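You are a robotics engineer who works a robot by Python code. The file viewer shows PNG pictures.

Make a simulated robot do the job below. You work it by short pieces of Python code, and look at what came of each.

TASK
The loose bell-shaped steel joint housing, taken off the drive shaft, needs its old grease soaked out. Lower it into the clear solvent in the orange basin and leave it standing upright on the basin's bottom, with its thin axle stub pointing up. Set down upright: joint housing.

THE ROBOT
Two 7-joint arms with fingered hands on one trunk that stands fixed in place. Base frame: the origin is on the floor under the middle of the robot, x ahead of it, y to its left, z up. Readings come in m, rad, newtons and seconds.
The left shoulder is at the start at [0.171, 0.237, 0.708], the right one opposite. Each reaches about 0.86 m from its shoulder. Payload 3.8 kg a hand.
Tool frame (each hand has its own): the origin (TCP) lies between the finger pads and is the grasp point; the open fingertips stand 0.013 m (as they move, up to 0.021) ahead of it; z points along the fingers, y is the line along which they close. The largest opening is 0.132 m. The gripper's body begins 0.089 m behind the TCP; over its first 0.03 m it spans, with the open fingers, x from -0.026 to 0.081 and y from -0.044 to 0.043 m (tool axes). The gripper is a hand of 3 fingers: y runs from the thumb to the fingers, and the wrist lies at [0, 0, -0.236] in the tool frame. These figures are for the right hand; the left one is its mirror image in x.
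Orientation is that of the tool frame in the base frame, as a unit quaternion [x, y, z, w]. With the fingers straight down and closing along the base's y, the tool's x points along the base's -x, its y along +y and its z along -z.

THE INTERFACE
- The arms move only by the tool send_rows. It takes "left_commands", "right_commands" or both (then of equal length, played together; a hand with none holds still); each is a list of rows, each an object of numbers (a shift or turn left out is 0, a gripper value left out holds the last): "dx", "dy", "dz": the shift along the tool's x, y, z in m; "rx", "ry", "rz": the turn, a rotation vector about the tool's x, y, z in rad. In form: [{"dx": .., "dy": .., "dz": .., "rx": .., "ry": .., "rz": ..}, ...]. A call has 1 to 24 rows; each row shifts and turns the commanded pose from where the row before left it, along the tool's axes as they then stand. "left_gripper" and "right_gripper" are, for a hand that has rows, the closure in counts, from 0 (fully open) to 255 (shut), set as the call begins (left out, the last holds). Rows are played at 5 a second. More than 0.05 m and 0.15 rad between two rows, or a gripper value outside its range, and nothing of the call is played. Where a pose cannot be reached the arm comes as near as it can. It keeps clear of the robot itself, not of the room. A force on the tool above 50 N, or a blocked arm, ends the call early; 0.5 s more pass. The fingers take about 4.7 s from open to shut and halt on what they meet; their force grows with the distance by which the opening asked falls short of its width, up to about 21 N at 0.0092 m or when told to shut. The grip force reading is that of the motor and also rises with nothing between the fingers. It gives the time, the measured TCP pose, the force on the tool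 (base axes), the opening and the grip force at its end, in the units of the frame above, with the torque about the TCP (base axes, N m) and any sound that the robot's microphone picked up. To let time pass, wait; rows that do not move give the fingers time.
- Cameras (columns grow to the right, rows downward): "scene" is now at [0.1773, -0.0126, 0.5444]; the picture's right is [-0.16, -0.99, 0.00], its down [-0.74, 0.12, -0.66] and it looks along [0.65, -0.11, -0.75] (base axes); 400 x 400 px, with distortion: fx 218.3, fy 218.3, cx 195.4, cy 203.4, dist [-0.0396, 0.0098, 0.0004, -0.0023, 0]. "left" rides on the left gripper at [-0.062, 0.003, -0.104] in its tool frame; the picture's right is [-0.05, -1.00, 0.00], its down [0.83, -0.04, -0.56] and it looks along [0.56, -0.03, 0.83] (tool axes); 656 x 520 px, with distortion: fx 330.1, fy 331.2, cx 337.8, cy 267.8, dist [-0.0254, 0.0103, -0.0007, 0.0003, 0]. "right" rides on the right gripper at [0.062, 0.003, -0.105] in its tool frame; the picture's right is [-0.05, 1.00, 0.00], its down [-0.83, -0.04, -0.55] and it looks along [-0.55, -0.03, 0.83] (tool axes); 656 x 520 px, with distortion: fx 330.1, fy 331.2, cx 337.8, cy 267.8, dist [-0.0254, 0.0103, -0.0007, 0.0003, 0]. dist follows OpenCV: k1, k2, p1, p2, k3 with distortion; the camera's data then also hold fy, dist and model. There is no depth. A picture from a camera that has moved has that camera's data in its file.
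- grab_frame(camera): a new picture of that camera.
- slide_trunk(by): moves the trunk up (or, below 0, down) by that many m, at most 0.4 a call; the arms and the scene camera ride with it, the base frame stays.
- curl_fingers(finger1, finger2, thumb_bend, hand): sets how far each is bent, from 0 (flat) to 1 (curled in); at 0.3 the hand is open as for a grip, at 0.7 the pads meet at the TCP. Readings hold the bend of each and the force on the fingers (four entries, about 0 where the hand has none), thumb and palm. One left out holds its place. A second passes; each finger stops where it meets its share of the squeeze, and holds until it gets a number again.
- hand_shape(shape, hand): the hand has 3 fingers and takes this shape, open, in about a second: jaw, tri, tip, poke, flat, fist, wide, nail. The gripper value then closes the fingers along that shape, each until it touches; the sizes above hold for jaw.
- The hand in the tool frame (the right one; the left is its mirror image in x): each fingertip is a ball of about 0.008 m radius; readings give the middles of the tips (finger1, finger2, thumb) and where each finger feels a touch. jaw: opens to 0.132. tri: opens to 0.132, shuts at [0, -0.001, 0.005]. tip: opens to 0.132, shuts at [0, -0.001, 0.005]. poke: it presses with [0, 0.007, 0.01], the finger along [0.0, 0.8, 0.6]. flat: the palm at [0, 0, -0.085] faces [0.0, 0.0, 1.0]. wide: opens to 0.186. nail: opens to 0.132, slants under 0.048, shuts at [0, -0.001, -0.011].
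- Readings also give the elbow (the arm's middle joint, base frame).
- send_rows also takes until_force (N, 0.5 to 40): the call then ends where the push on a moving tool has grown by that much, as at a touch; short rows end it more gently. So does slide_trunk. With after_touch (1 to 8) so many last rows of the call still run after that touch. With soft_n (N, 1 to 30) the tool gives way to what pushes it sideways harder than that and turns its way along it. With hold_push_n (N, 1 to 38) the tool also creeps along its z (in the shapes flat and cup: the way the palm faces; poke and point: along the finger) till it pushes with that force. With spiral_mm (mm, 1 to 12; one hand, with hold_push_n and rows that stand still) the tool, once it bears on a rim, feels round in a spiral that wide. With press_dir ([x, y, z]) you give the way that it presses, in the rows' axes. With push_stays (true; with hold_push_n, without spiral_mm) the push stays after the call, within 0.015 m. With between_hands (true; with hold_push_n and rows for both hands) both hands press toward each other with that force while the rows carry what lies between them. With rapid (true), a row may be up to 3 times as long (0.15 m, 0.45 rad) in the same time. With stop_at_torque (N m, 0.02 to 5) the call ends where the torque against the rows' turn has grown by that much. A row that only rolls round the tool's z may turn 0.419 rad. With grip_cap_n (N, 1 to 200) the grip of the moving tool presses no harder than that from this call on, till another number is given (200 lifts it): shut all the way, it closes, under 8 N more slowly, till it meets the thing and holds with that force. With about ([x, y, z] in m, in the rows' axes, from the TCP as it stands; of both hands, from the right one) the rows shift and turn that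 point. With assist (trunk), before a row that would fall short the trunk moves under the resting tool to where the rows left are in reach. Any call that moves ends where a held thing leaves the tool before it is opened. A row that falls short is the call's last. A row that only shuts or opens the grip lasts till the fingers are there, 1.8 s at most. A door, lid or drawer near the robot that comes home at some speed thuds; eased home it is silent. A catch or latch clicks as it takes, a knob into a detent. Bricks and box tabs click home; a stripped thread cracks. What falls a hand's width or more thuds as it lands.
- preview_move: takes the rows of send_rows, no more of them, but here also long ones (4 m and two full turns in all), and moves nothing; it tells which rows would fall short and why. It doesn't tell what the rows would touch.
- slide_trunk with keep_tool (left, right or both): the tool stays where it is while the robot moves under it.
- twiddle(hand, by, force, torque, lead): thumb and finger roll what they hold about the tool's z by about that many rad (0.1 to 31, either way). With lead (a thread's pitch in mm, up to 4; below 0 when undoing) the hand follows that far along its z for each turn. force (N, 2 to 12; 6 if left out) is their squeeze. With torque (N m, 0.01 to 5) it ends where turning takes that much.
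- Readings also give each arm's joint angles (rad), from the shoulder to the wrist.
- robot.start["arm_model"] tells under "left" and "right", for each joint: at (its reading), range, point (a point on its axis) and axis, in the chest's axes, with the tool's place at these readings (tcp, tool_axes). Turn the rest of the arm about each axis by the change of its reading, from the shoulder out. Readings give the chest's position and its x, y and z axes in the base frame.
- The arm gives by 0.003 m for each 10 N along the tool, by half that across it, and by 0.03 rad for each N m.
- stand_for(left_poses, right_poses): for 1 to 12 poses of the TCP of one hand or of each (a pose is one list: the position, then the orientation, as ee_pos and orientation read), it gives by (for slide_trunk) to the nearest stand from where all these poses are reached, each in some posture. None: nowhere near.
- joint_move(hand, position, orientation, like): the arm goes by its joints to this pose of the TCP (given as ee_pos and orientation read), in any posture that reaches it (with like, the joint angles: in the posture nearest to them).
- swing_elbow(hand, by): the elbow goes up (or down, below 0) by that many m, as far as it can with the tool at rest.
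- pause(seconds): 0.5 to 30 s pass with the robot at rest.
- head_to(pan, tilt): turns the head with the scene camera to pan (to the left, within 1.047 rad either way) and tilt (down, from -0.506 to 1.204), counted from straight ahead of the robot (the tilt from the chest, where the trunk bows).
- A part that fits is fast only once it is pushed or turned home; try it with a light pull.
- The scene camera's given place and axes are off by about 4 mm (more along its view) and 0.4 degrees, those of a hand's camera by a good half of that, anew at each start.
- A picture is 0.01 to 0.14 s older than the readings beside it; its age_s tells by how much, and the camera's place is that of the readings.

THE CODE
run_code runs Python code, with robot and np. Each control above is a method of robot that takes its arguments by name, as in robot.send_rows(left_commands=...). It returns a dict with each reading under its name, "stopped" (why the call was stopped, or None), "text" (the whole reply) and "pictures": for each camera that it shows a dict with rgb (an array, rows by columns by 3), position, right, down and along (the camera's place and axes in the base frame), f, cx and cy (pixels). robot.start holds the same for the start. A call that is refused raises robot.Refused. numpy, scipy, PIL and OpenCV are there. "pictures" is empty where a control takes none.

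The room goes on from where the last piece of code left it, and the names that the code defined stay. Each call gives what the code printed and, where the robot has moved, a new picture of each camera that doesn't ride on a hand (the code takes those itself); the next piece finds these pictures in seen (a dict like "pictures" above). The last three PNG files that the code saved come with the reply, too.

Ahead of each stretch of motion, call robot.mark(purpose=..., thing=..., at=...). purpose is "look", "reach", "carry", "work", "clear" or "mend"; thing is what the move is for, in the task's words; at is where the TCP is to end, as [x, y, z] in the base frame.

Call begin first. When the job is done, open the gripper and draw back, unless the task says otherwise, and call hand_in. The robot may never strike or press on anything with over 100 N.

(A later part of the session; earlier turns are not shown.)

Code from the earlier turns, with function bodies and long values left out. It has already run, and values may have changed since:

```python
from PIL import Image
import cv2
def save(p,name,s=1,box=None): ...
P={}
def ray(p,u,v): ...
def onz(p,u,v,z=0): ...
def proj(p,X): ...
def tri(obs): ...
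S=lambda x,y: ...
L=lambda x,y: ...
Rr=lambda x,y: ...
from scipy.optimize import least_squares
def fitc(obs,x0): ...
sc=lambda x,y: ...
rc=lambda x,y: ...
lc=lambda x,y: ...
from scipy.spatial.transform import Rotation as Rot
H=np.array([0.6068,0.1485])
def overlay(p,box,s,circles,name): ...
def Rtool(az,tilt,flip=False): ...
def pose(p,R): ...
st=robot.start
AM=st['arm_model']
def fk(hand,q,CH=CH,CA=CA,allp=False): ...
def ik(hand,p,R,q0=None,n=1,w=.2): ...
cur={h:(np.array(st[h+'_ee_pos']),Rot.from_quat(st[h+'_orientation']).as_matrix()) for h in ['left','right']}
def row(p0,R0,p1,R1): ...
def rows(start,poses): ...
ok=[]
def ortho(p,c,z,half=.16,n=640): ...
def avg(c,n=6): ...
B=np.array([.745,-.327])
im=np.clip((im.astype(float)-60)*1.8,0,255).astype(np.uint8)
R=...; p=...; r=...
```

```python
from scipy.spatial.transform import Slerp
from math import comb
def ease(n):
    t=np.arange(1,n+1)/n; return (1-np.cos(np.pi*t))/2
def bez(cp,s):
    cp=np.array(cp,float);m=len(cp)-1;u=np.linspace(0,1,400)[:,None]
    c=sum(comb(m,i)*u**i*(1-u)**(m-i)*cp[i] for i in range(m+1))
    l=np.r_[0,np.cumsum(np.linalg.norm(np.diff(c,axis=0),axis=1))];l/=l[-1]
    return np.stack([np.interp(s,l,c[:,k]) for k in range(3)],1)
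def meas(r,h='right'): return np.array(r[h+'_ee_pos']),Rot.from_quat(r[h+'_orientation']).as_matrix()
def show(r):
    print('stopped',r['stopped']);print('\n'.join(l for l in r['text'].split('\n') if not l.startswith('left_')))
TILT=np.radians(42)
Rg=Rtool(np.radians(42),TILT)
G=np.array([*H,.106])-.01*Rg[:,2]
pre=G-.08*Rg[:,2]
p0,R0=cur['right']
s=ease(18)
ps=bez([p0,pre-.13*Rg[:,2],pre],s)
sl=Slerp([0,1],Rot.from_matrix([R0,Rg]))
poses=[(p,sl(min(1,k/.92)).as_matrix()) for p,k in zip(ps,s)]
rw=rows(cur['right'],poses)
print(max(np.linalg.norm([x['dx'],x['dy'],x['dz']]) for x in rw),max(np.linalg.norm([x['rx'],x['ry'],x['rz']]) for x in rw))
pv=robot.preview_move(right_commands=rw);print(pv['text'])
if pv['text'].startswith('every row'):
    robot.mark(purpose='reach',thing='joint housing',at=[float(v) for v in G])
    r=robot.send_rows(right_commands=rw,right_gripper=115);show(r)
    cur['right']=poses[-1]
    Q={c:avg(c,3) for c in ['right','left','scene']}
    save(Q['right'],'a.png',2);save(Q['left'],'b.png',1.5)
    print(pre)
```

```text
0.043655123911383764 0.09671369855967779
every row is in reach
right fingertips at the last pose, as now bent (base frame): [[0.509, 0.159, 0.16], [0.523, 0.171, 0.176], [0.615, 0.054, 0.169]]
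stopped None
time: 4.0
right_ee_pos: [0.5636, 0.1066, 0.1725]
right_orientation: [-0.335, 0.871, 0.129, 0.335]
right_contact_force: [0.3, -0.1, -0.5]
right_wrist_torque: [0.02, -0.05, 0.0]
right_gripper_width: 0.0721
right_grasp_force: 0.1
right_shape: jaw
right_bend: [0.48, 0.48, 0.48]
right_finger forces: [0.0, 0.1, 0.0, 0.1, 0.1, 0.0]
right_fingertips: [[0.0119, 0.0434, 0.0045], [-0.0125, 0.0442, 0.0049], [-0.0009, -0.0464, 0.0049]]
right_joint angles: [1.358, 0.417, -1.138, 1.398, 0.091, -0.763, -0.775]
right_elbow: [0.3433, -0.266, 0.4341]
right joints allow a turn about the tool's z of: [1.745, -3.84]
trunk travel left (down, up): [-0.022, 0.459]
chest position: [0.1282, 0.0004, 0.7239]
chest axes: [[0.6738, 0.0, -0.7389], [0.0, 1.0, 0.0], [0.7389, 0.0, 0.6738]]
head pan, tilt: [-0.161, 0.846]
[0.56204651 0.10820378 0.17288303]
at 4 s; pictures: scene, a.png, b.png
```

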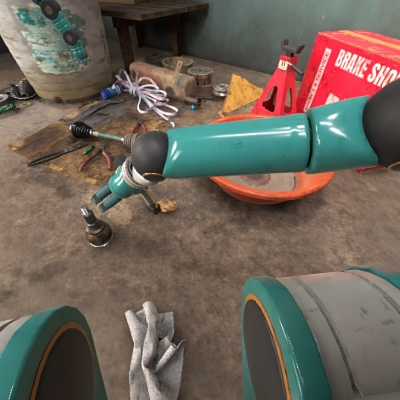

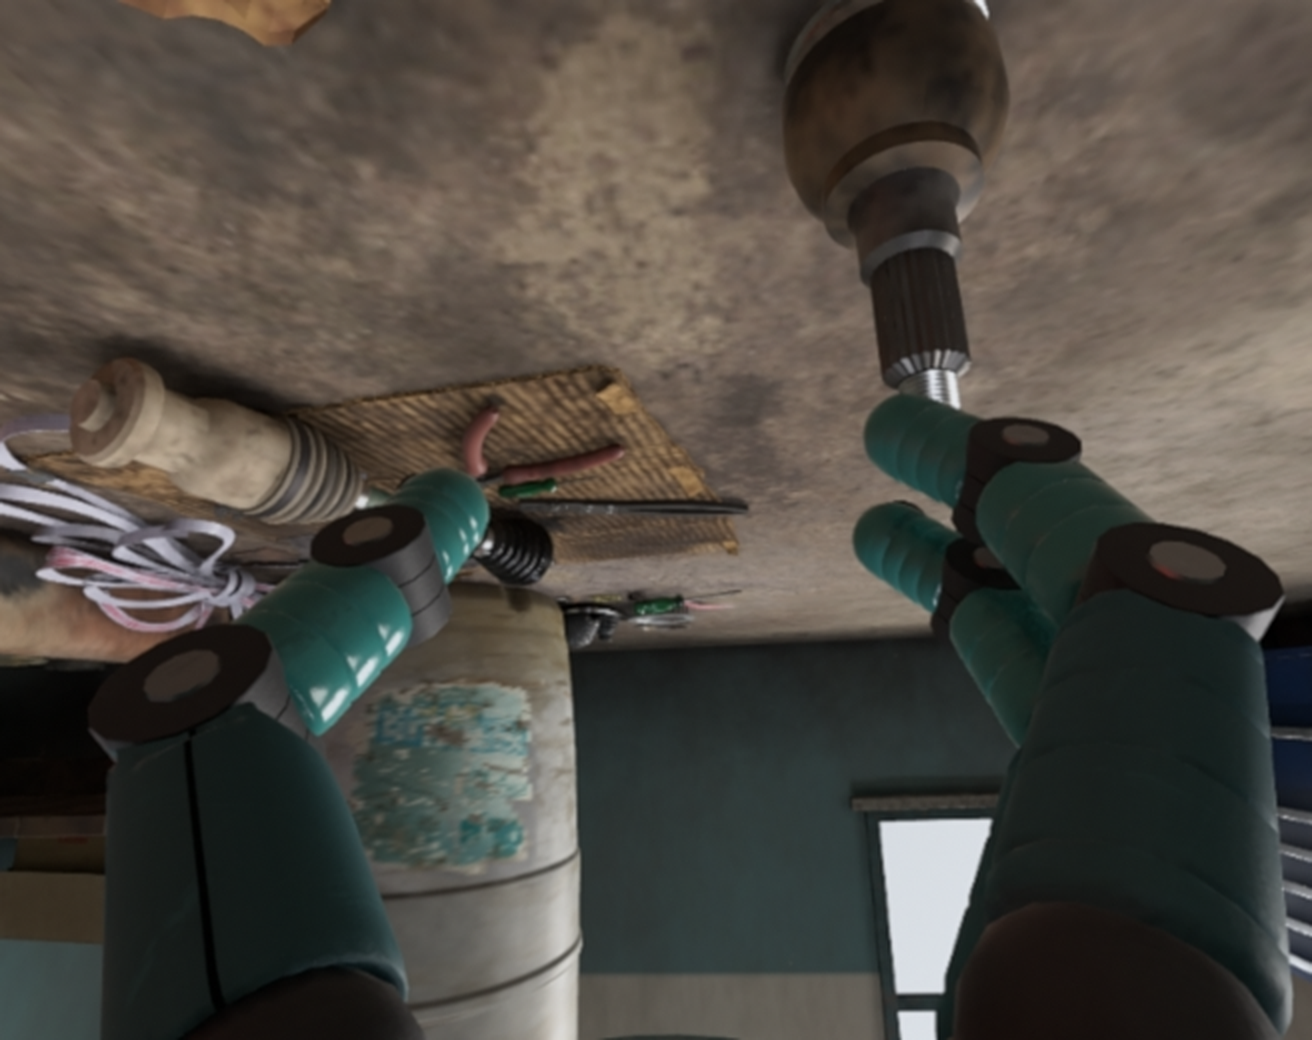

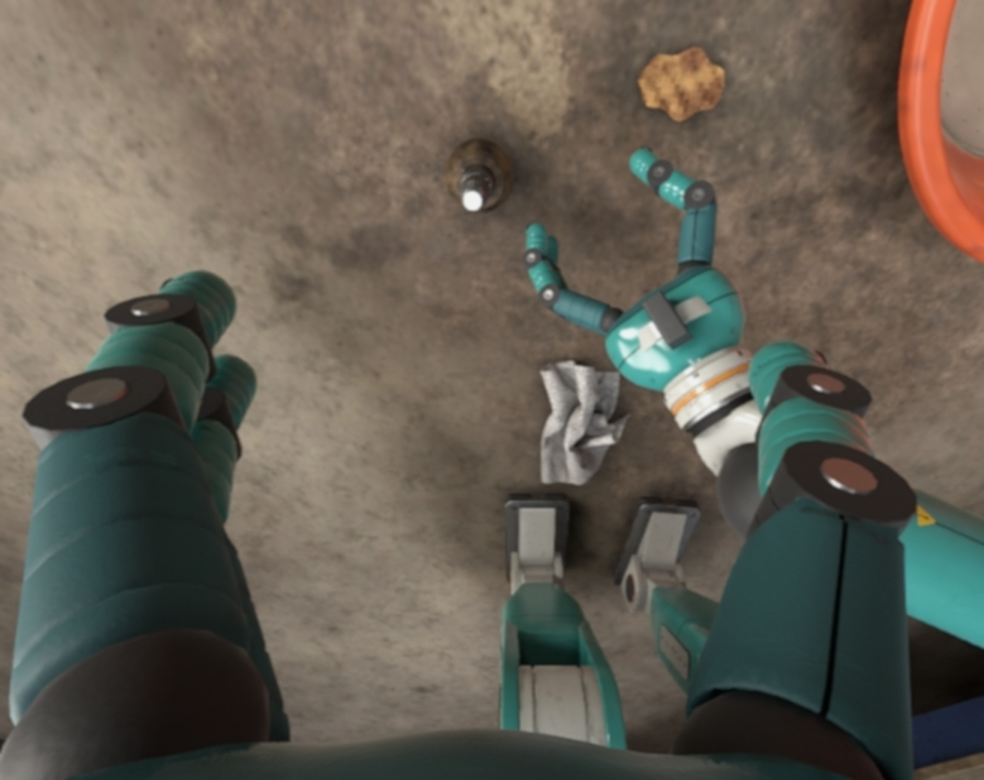

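```python
Q2={c:avg(c,4) for c in ['right','left','scene']}
for c in Q2: print(c,np.abs(Q2[c]['rgb'].astype(float)-Q[c]['rgb']).max(),np.abs(Q2[c]['rgb'].astype(float)-Q[c]['rgb']).mean())
Q=Q2
save(Q['scene'],'a.png',12,(62,190,132,260))
save(Q['left'],'b.png',10,(280,78,360,158))
save(Q['right'],'c.png',5,(370,0,530,220))
```

```text
right 4.0 0.6077675500312696
left 17.0 6.7208411507192
scene 3.0 0.4825583333333333
at 4 s; pictures: a.png, b.png, c.png
```

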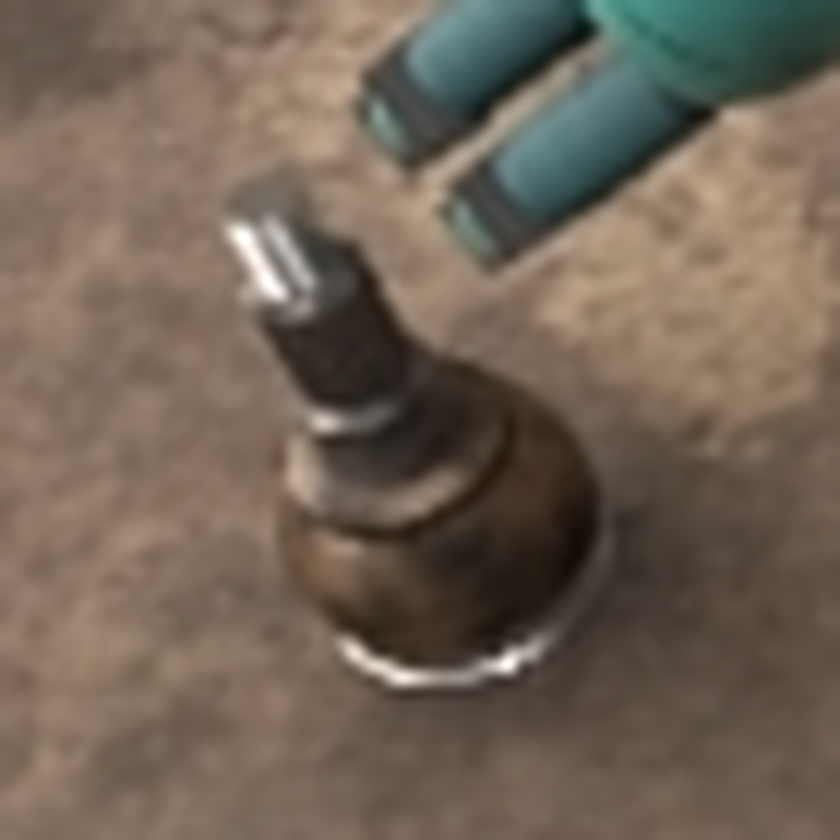

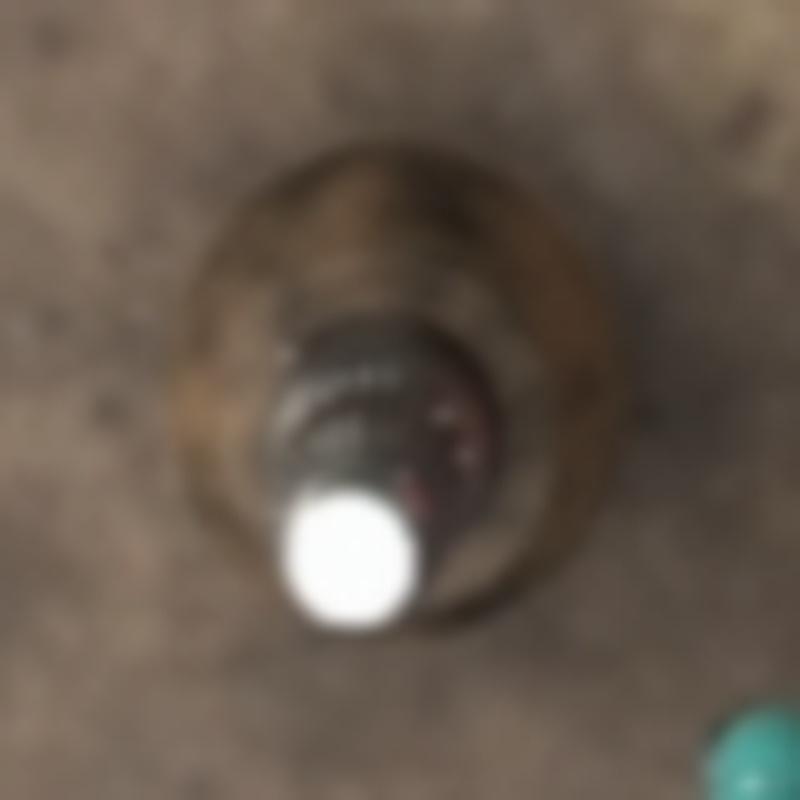

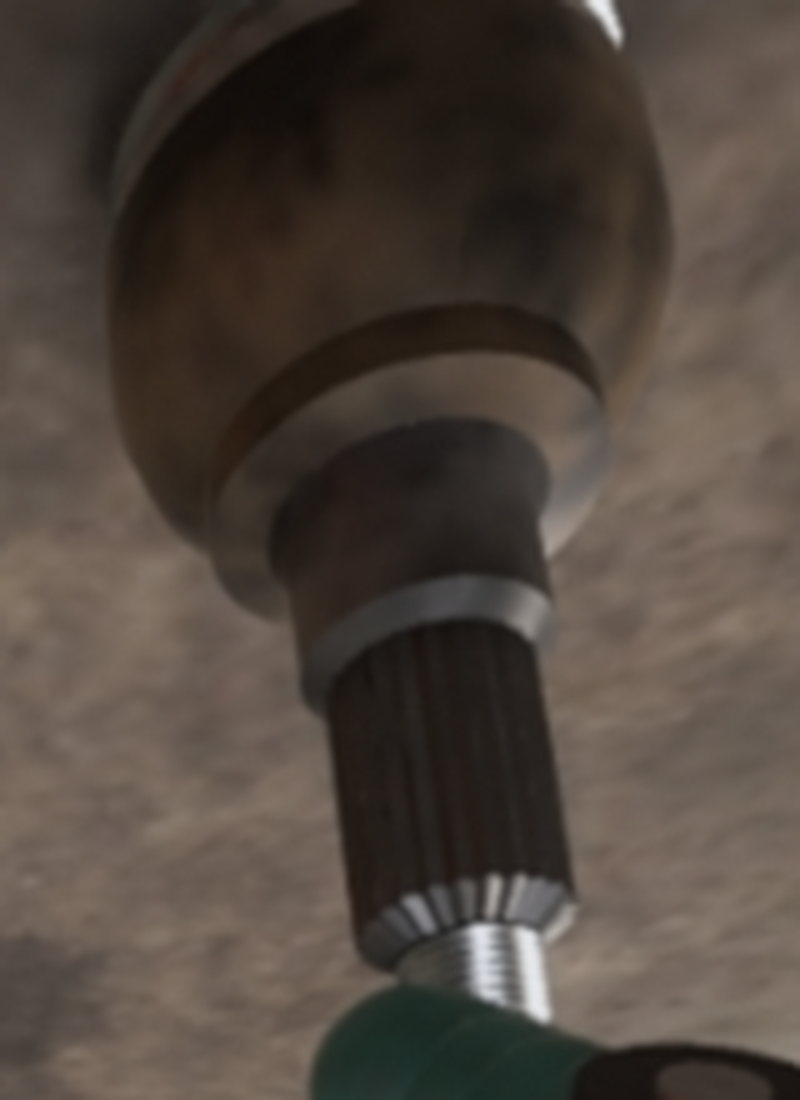

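```python
S=lambda x,y:(Q['scene'],62+x/12-.5,190+y/12-.5)
L=lambda x,y:(Q['left'],280+x/10-.5,78+y/10-.5)
Rr=lambda x,y:(Q['right'],370+x/5-.5,y/5-.5)
print('top',tri([S(265,203),L(351,559)]))
print('bulb',tri([S(440,510),L(398,388),Rr(388,285)]))
print('bulb LR',tri([L(398,388),Rr(388,285)]))
print('L top',onz(*L(351,559),.147),'L bulb',onz(*L(398,388),.03))
# silhouette tangents in the right camera
def azr(o):
    _,d=ray(*o);return np.arctan2(d[1],d[0])
C=np.array(Q['right']['position']);print(C)
Ht=onz(*L(351,559),.147)[:2];D=np.linalg.norm(Ht-C[:2]);print('az from L',np.degrees(np.arctan2(*(Ht-C[:2])[::-1])),D)
for a,b in [((329,730),(541,670)),((354,930),(574,890)),((295,640),(546,570)),((108,320),(672,250))]:
    a1,a2=azr(Rr(*a)),azr(Rr(*b));print(np.degrees((a1+a2)/2),'r',D*np.sin(abs(a1-a2)/2))
# check the left camera against the right fingertips
pm,Rm=meas(r)
tips=pm+np.array(r['right_fingertips'])@Rm.T
print(tips,(proj(Q['left'],tips)+.5)*1.5,(proj(Q['right'],tips)+.5)*2)
H=Ht
prof=[(0,.033),(.03,.035),(.06,.024),(.066,.016),(.085,.015),(.089,.0125),(.121,.012),(.147,.008)]
cs=[(*H,z,rr) for z,rr in prof]
overlay(Q['right'],(370,0,530,220),5,cs,'a.png')
overlay(Q['left'],(280,78,480,218),6,cs+[(*t,.008) for t in tips],'b.png');
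```

```text
top (array([0.55927837, 0.20074557, 0.14594262]), [np.float64(0.0008327455287982949), np.float64(0.0008327455287982067)])
bulb (array([0.55945451, 0.20119189, 0.02971826]), [np.float64(0.004260656160614197), np.float64(0.0004861981765814792), np.float64(0.004273324471579179)])
bulb LR (array([0.55815281, 0.20192849, 0.02408389]), [np.float64(0.00013396859692121245), np.float64(0.0001339685969210741)])
L top [0.55916423 0.20145526 0.147     ] L bulb [0.55922391 0.20158402 0.03      ]
[0.4749 0.0316 0.2079]
az from L 63.61425075519605 0.18960820037854786
63.406463523612054 r 0.012300970130926922
63.35690764678504 r 0.01214216587325241
63.34792451665136 r 0.014800778235620947
63.33371979510973 r 0.03395120337107213
[[0.53019528 0.13491568 0.1611966 ]
 [0.54330195 0.14782262 0.17725232]
 [0.59762885 0.07481103 0.16945395]] [[554.10683947 247.24049832]
 [540.587557   235.26426189]
 [647.85413873 161.05016218]] [[914.4165619  425.39402903]
 [899.87180662 538.14142722]
 [435.39034645 507.92210992]]
at 4 s; pictures: a.png, b.png
```

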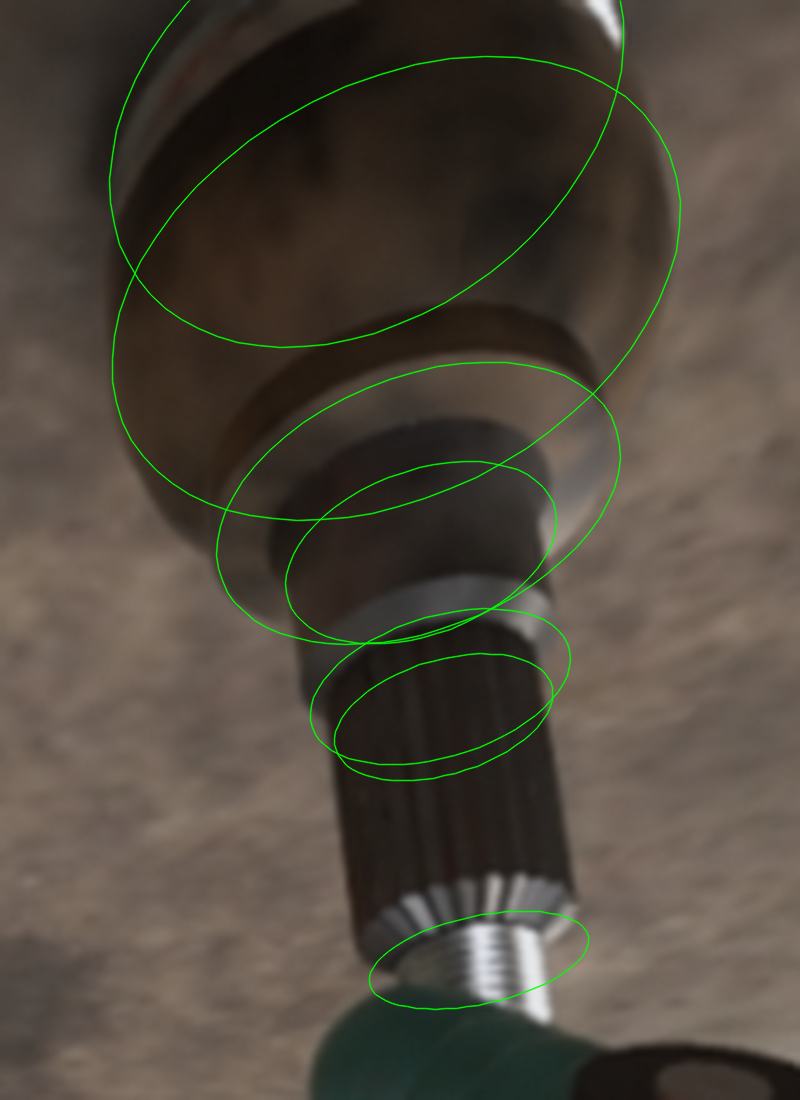

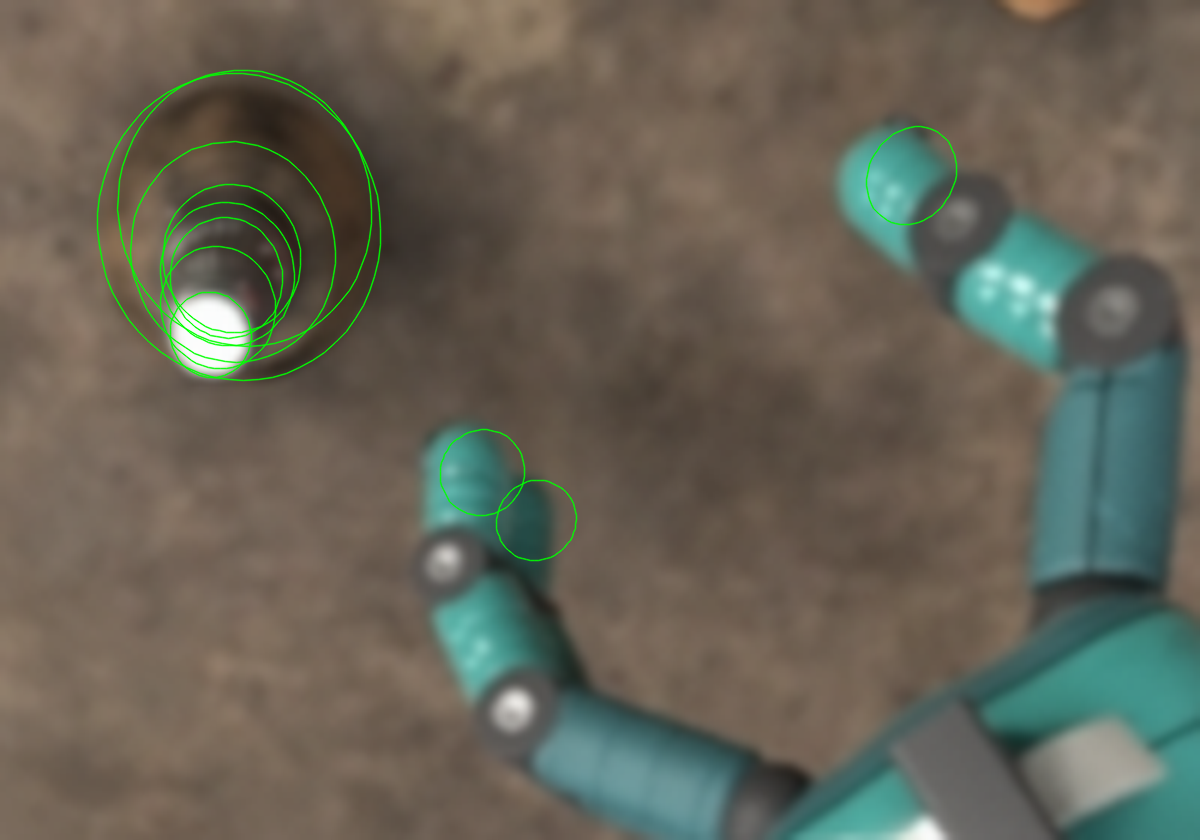

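```python
H=np.array([.558,.1972])
prof=[(0,.032),(.03,.0335),(.062,.023),(.084,.0145),(.087,.012),(.119,.012),(.148,.008)]
overlay(Q['right'],(370,0,530,220),4,[(*H,z,rr) for z,rr in prof],'a.png')
Rg=Rtool(np.radians(48),TILT)
G=np.array([*H,.104])-.005*Rg[:,2]
p0,R0=cur['right']
s=ease(11)
cp=[p0,G-.075*Rg[:,2],G-.05*Rg[:,2],G]
sl=Slerp([0,1],Rot.from_matrix([R0,Rg]))
poses=[(p,sl(min(1,k/.7)).as_matrix()) for p,k in zip(bez(cp,s),s)]
ft=np.array(r['right_fingertips'])
ss=np.linspace(0,1,21)
for p,k in zip(bez(cp,ss),ss):
    T=p+ft@sl(min(1,k/.7)).as_matrix().T
    print(round(k,2),np.round([np.hypot(np.linalg.norm(t[:2]-H),max(0,t[2]-.14))-.02 for t in T],3))
rw=rows(cur['right'],poses)
print(robot.preview_move(right_commands=rw)['text'])
print(robot.preview_move(right_commands=rw+[{'dz':.005}]*5)['text'])
# the later carry
Rb=Rtool(np.radians(-5),TILT)
print(robot.preview_move(right_commands=rows(cur['right'],poses+[(G+[0,0,.03],Rg),(np.array([.6,0,.27]),Rtool(np.radians(28),TILT)),(np.array([.68,-.2,.29]),Rtool(np.radians(10),TILT)),(np.array([*B,.24]),Rb),(np.array([*B,.15]),Rb),(np.array([*B,.1]),Rb)]))['text'])
```

```text
0.0 [0.051 0.043 0.11 ]
0.05 [0.048 0.04  0.104]
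0.1 [0.046 0.038 0.098]
0.15 [0.045 0.036 0.092]
0.2 [0.044 0.034 0.086]
0.25 [0.043 0.033 0.08 ]
0.3 [0.042 0.032 0.074]
0.35 [0.041 0.031 0.068]
0.4 [0.041 0.03  0.062]
0.45 [0.04  0.03  0.056]
0.5 [0.039 0.029 0.05 ]
0.55 [0.038 0.028 0.045]
0.6 [0.037 0.027 0.04 ]
0.65 [0.036 0.026 0.037]
0.7 [0.034 0.025 0.034]
0.75 [0.032 0.025 0.031]
0.8 [0.03  0.024 0.029]
0.85 [0.028 0.024 0.028]
0.9 [0.027 0.024 0.027]
0.95 [0.025 0.024 0.027]
1.0 [0.024 0.025 0.026]
every row is in reach
right fingertips at the last pose, as now bent (base frame): [[0.52, 0.22, 0.095], [0.532, 0.233, 0.111], [0.593, 0.166, 0.104]]
every row is in reach
right fingertips at the last pose, as now bent (base frame): [[0.531, 0.232, 0.076], [0.543, 0.246, 0.092], [0.604, 0.178, 0.085]]
every row is in reach
right fingertips at the last pose, as now bent (base frame): [[0.744, -0.283, 0.087], [0.762, -0.284, 0.103], [0.745, -0.373, 0.096]]
at 4 s; pictures: scene, a.png
```

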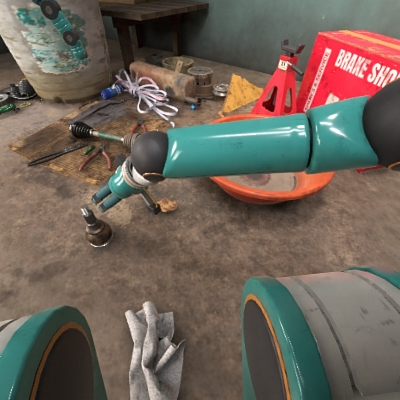

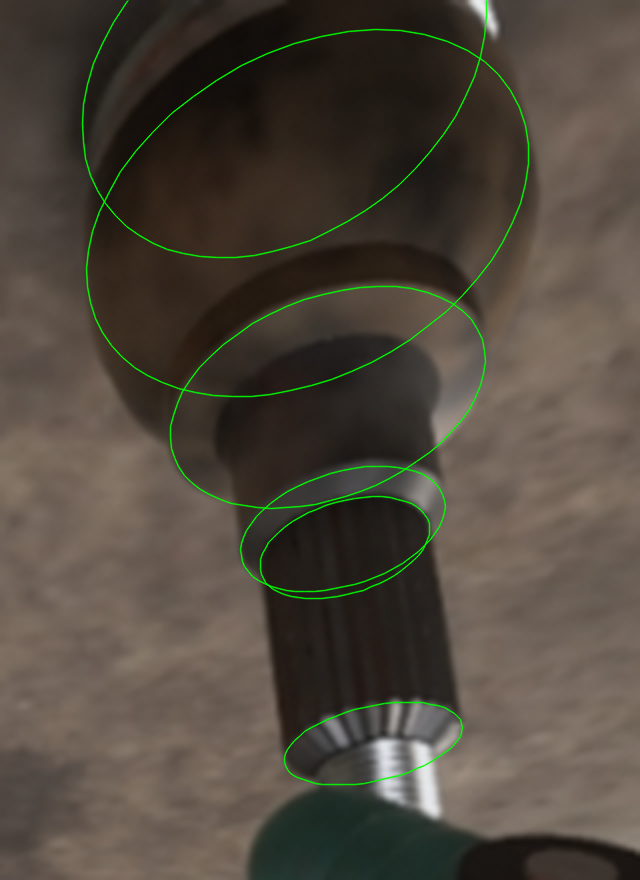

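```python
robot.mark(purpose='reach',thing='joint housing',at=[float(v) for v in G])
r=robot.send_rows(right_commands=rw,right_gripper=150);show(r)
cur['right']=poses[-1];print(G)
Q={c:avg(c,3) for c in ['right','left']}
pm,Rm=meas(r);tips=pm+np.array(r['right_fingertips'])@Rm.T;print(tips)
overlay(Q['right'],(170,0,510,400),3,[(*H,z,rr) for z,rr in prof[2:]],'a.png')
overlay(Q['left'],(270,70,400,200),7,[],'b.png');
```

```text
stopped None
time: 6.7
right_ee_pos: [0.5576, 0.1951, 0.1058]
right_orientation: [-0.38, 0.853, 0.145, 0.327]
right_contact_force: [0.3, -0.2, -0.7]
right_wrist_torque: [0.0, -0.02, 0.02]
right_gripper_width: 0.0549
right_grasp_force: 0.1
right_shape: jaw
right_bend: [0.54, 0.53, 0.53]
right_finger forces: [0.0, 0.0, 0.0, 0.0, 0.0, 0.0]
right_fingertips: [[0.0123, 0.0348, 0.0054], [-0.0113, 0.0346, 0.0047], [0.0002, -0.0368, 0.0042]]
right_joint angles: [1.459, 0.059, -1.203, 0.745, 0.084, -0.426, -0.82]
right_elbow: [0.3344, -0.1455, 0.4445]
right joints allow a turn about the tool's z of: [1.745, -3.665]
trunk travel left (down, up): [-0.022, 0.459]
chest position: [0.1282, 0.0004, 0.7239]
chest axes: [[0.6738, 0.0, -0.7389], [0.0, 1.0, 0.0], [0.7389, 0.0, 0.6738]]
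head pan, tilt: [-0.161, 0.846]
[0.55576132 0.1947137  0.10771572]
[[0.5280392  0.21425621 0.09352447]
 [0.53961129 0.22683715 0.1098124 ]
 [0.58672825 0.17244785 0.10258356]]
at 7 s; pictures: scene, a.png, b.png
```

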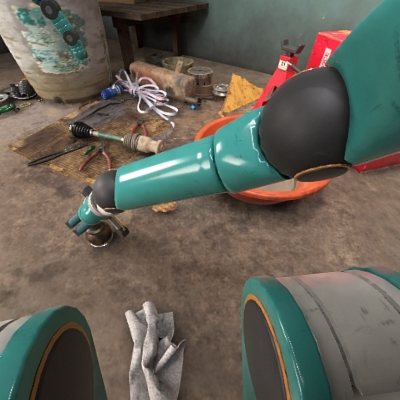

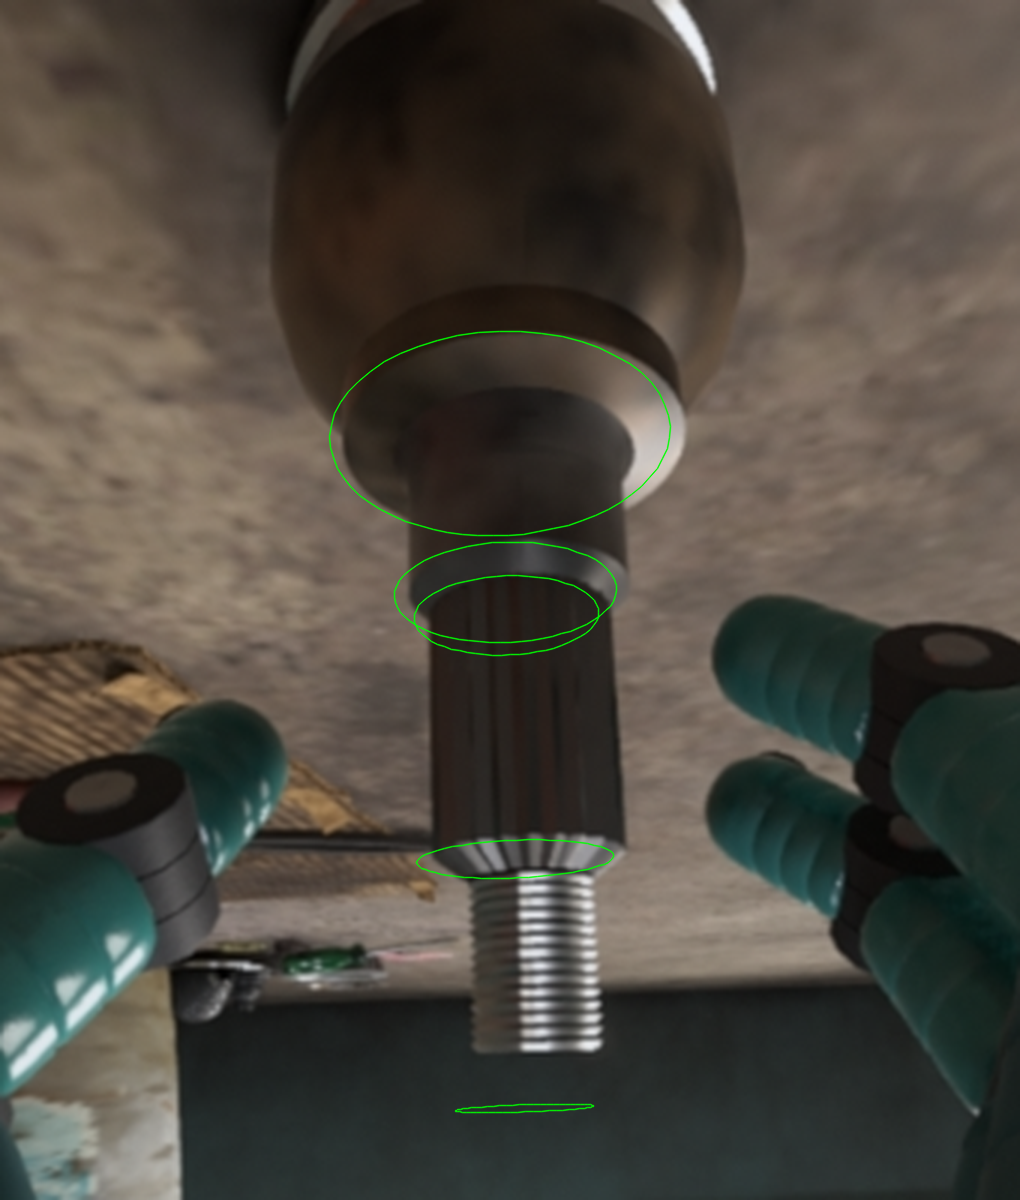

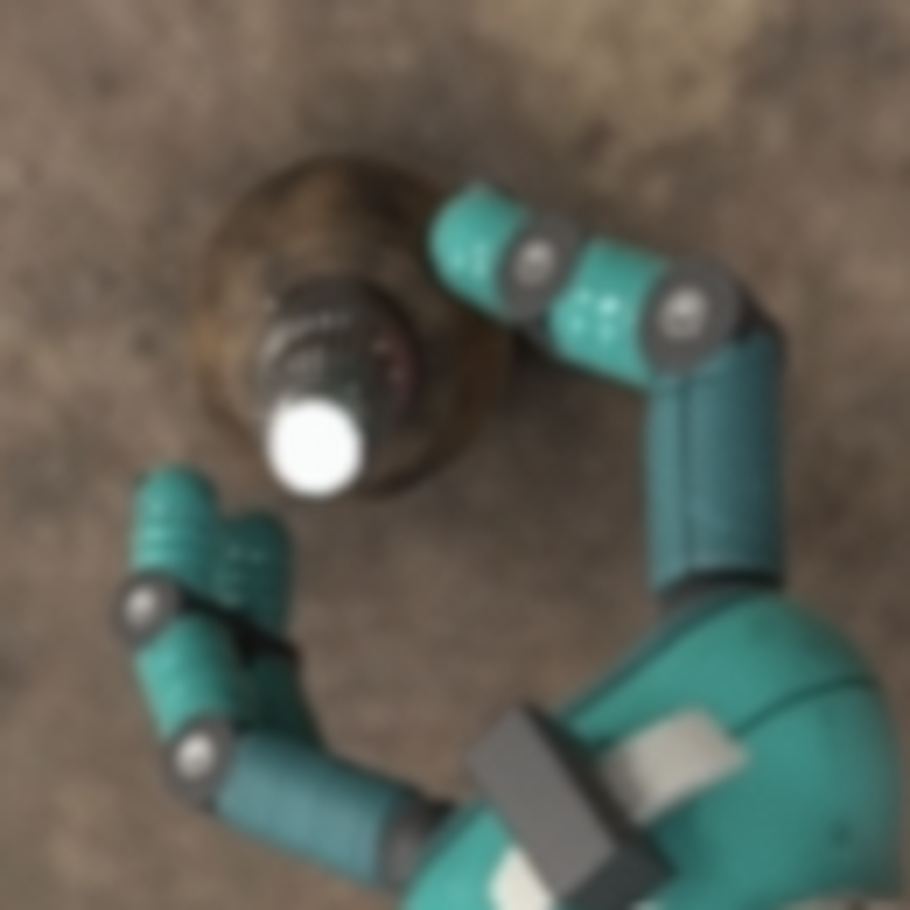

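```python
G2=G+.003*Rg[:,1]+np.array([0,0,.0015])
poses=[((G+G2)/2,Rg),(G2,Rg)]+[(G2,Rg)]*7
robot.mark(purpose='reach',thing='joint housing',at=[float(v) for v in G2])
r=robot.send_rows(right_commands=rows(cur['right'],poses),right_gripper=255);show(r)
cur['right']=poses[-1]
Q={c:avg(c,3) for c in ['right','left']}
Qg=Q;rg=r
overlay(Q['right'],(170,0,510,400),3,[],'a.png')
overlay(Q['left'],(270,70,400,200),7,[],'b.png');
```

```text
stopped None
time: 9.3
right_ee_pos: [0.5557, 0.1962, 0.1055]
right_orientation: [-0.38, 0.854, 0.144, 0.326]
right_contact_force: [-0.3, -1.3, -0.2]
right_mean force: [0.11, -0.23, -0.05]
right_wrist_torque: [-0.02, 0.1, 0.0]
right_gripper_width: 0.0185
right_grasp_force: 21.1
right_shape: jaw
right_bend: [0.66, 0.65, 0.65]
right_finger forces: [8.8, 9.9, 0.0, 0.0, 17.3, 0.0]
right_fingertips: [[0.0118, 0.0156, 0.0041], [-0.0118, 0.0168, 0.0051], [-0.0002, -0.0159, 0.0027]]
right_touch: [[0.0079, 0.0115, 0.007], [-0.0102, 0.0116, 0.0048], [-0.0013, -0.0108, 0.0036]]
right_joint angles: [1.457, 0.059, -1.203, 0.757, 0.086, -0.44, -0.82]
right_elbow: [0.3364, -0.145, 0.4405]
right joints allow a turn about the tool's z of: [1.745, -3.665]
trunk travel left (down, up): [-0.022, 0.459]
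chest position: [0.1284, 0.0005, 0.7239]
chest axes: [[0.6736, -0.0001, -0.7391], [0.0, 1.0, -0.0001], [0.7391, 0.0001, 0.6736]]
head pan, tilt: [-0.161, 0.846]
at 9 s; pictures: scene, a.png, b.png
```

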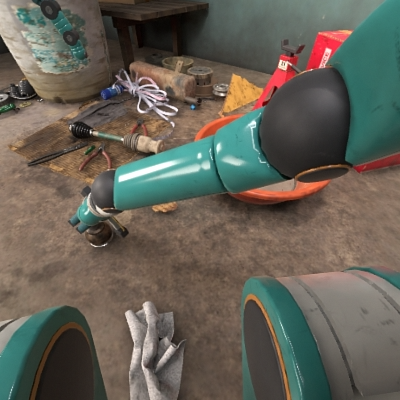

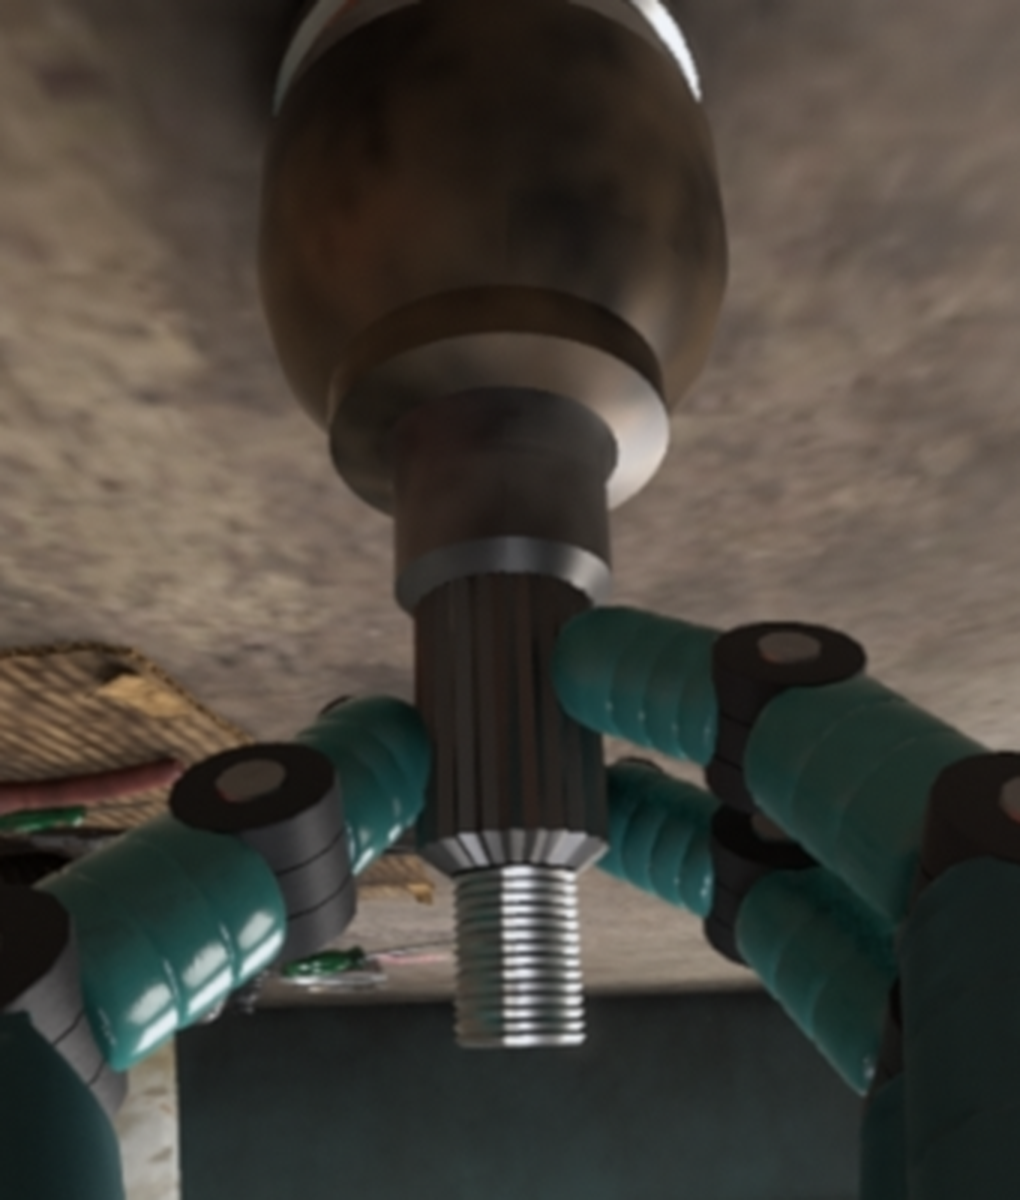

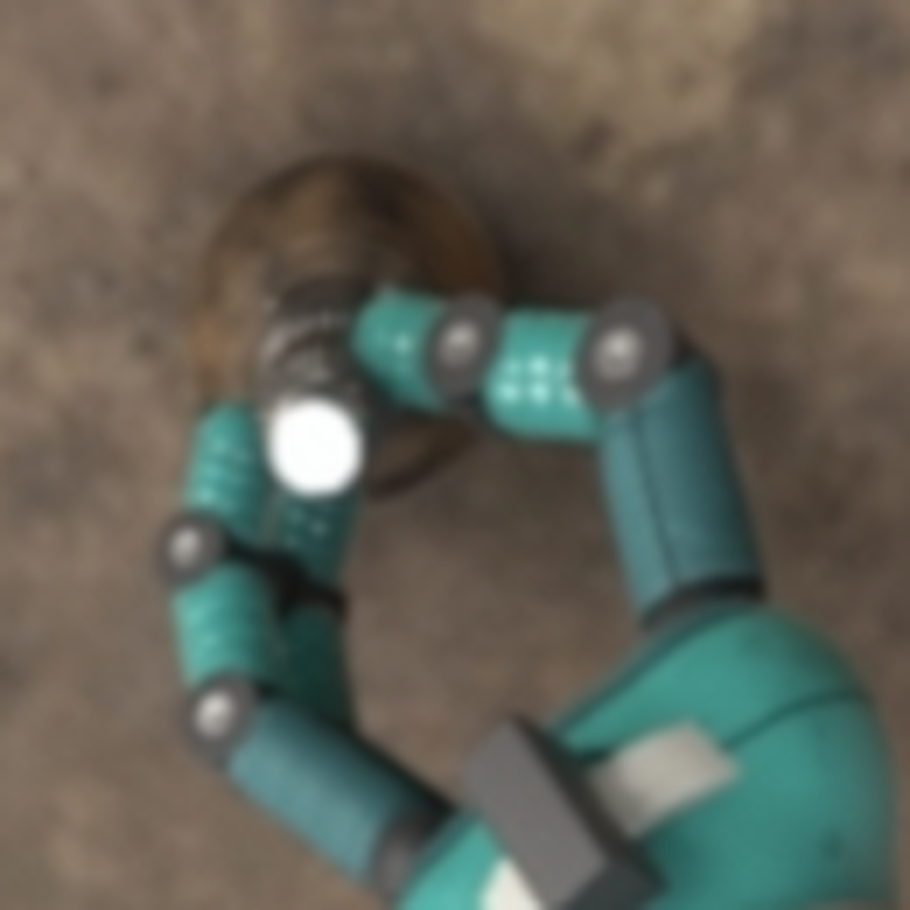

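```python
U=G2+np.array([0,-.004,.045])
poses=[(G2+(U-G2)*np.array([1,k,1])*k,Rg) for k in ease(6)]
robot.mark(purpose='carry',thing='joint housing',at=[.74,-.327,.115])
r=robot.send_rows(right_commands=rows(cur['right'],poses));show(r)
cur['right']=poses[-1];print(U)
Q={c:avg(c,3) for c in ['right','left']}
overlay(Q['right'],(170,0,510,400),3,[],'a.png')
overlay(Q['left'],(270,70,400,200),7,[],'b.png');
```

```text
stopped None
time: 10.9
right_ee_pos: [0.554, 0.1925, 0.153]
right_orientation: [-0.379, 0.854, 0.144, 0.326]
right_contact_force: [0.3, 0.0, -6.9]
right_wrist_torque: [-0.02, 0.04, -0.03]
right_gripper_width: 0.0177
right_grasp_force: 21.2
right_shape: jaw
right_bend: [0.67, 0.64, 0.65]
right_finger forces: [8.1, 10.2, 0.0, 0.0, 16.5, 0.0]
right_fingertips: [[0.0114, 0.0147, 0.0039], [-0.0118, 0.0168, 0.0051], [-0.0002, -0.0159, 0.0027]]
right_touch: [[0.0081, 0.0107, 0.0083], [-0.0102, 0.0118, 0.0041], [-0.0012, -0.0102, 0.0036]]
right_joint angles: [1.456, 0.183, -1.196, 1.07, 0.134, -0.639, -0.841]
right_elbow: [0.3491, -0.1828, 0.442]
right joints allow a turn about the tool's z of: [1.571, -3.84]
trunk travel left (down, up): [-0.022, 0.459]
chest position: [0.1285, 0.0005, 0.7239]
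chest axes: [[0.6735, -0.0001, -0.7392], [0.0, 1.0, -0.0002], [0.7392, 0.0001, 0.6735]]
head pan, tilt: [-0.161, 0.846]
[0.55353189 0.19272109 0.15421572]
at 11 s; pictures: scene, a.png, b.png
```

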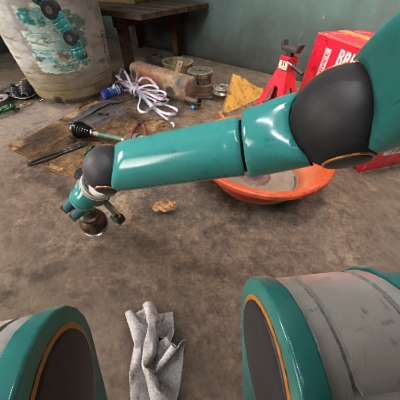

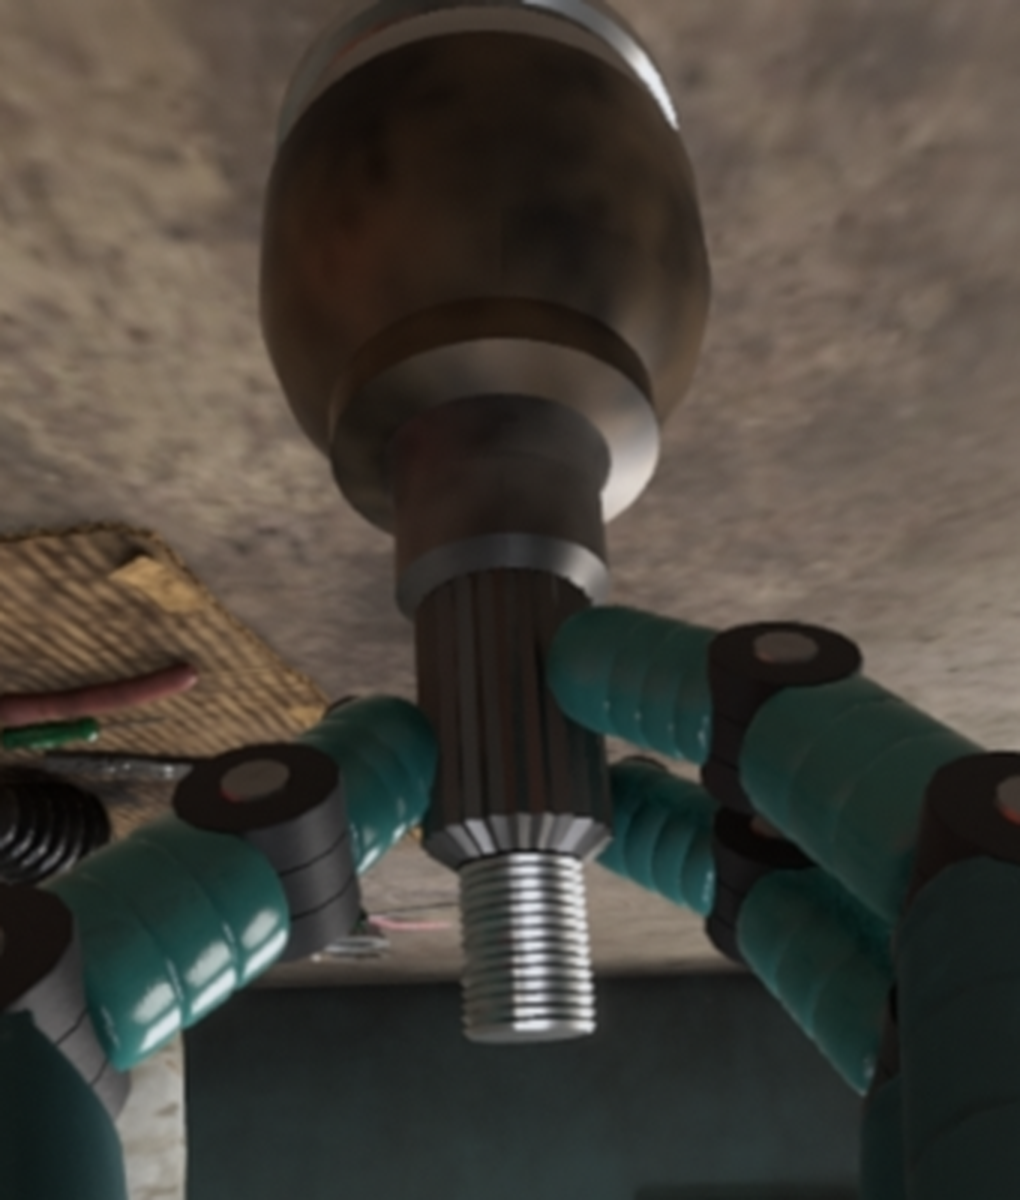

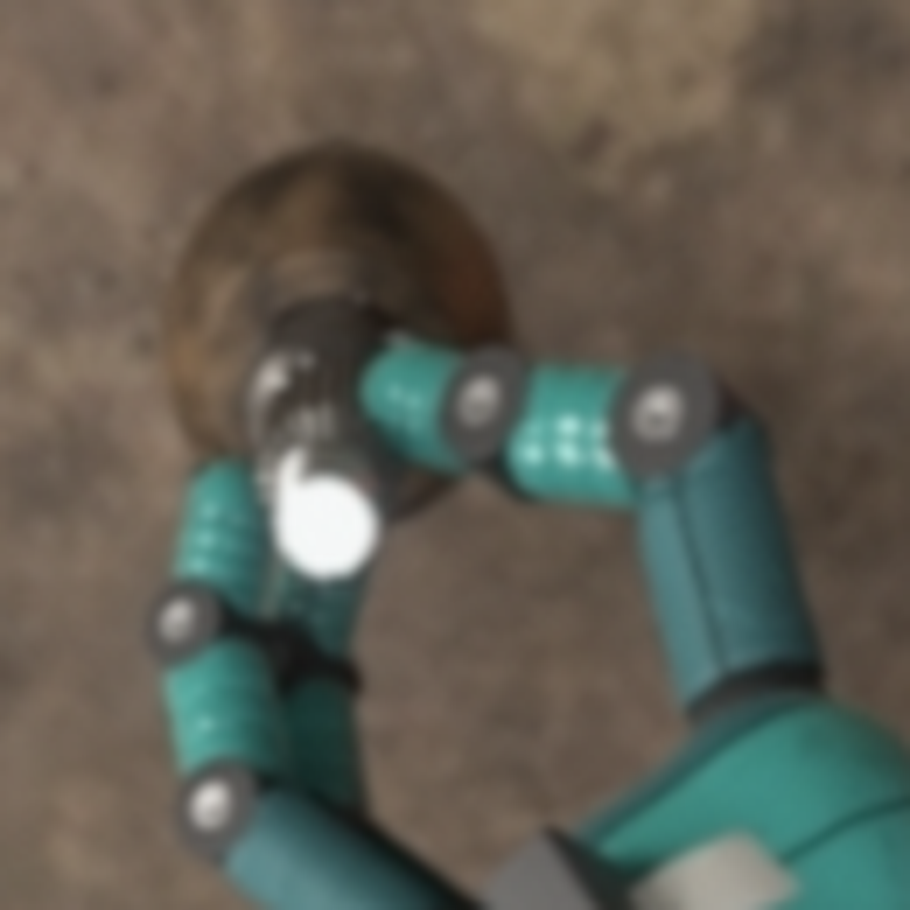

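```python
Ql=Q
T2=np.radians(37);AZ=np.radians(-3)
Rb=Rtool(AZ,T2)
A=np.array([*B,.235])-.005*Rb[:,2]
cp=[U,U+[0.005,-.03,.16],np.array([.68,-.16,.31]),A+[-.005,.02,.075],A]
s=ease(24);ps=bez(cp,s)
poses=[(p,Rtool(np.radians(48)*(1-k)+AZ*k,TILT*(1-k)+T2*k)) for p,k in zip(ps,s)]
clear=min(p[2]-.11-.14 for p in bez(cp,np.linspace(0,1,100)) if .16<np.linalg.norm(p[:2]-B)<.275)
rw=rows(cur['right'],poses)
print('rim clearance',clear,max(np.linalg.norm([x['dx'],x['dy'],x['dz']]) for x in rw))
pv=robot.preview_move(right_commands=rw);print(pv['text'])
pv2=robot.preview_move(right_commands=rows(cur['right'],poses[1::2]+[(A-[0,0,d],Rb) for d in(.05,.1,.125,.14)]));print(pv2['text'])
if clear>.03 and pv['text'].startswith('every row') and pv2['text'].startswith('every row'):
    robot.mark(purpose='carry',thing='joint housing',at=[float(A[0]),float(A[1]),.115])
    r=robot.send_rows(right_commands=rw);show(r)
    cur['right']=poses[-1];print(A)
    Q={c:avg(c,3) for c in ['right','left','scene']}
    overlay(Q['right'],(170,0,510,400),3,[],'a.png')
    overlay(Q['scene'],(150,70,400,250),4,[(*B,.132,.23),(*B,.012,.05)],'b.png');save(Q['right'],'c.png',1.5)
```

```text
rim clearance 0.04547598054507995 0.04090132081011035
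every row is in reach
right fingertips at the last pose, as now bent (base frame): [[0.736, -0.312, 0.227], [0.756, -0.31, 0.241], [0.744, -0.343, 0.235]]
every row is in reach
right fingertips at the last pose, as now bent (base frame): [[0.736, -0.312, 0.087], [0.756, -0.31, 0.101], [0.744, -0.343, 0.095]]
stopped None
time: 16.1
right_ee_pos: [0.742, -0.3264, 0.2373]
right_orientation: [0.024, 0.948, -0.006, 0.317]
right_contact_force: [0.4, -0.5, -5.9]
right_wrist_torque: [-0.03, 0.09, 0.01]
right_gripper_width: 0.017
right_grasp_force: 20.5
right_shape: jaw
right_bend: [0.67, 0.65, 0.65]
right_finger forces: [6.8, 11.8, 0.0, 0.0, 17.1, 0.1]
right_fingertips: [[0.0123, 0.014, 0.0052], [-0.0118, 0.0168, 0.0051], [-0.0002, -0.0159, 0.0027]]
right_touch: [[0.007, 0.0105, 0.0088], [-0.0103, 0.0114, 0.0043], [-0.0012, -0.0097, 0.0043]]
right_joint angles: [1.293, 1.009, -0.709, 1.342, 0.553, -0.785, -0.74]
right_elbow: [0.346, -0.4398, 0.5222]
right joints allow a turn about the tool's z of: [6.283, -3.84]
trunk travel left (down, up): [-0.022, 0.459]
chest position: [0.1285, 0.0002, 0.7242]
chest axes: [[0.6734, 0.0002, -0.7393], [0.0, 1.0, 0.0003], [0.7393, -0.0002, 0.6734]]
head pan, tilt: [-0.161, 0.846]
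[ 0.74199505 -0.32684252  0.23899318]
at 16 s; pictures: scene, a.png, b.png, c.png
```

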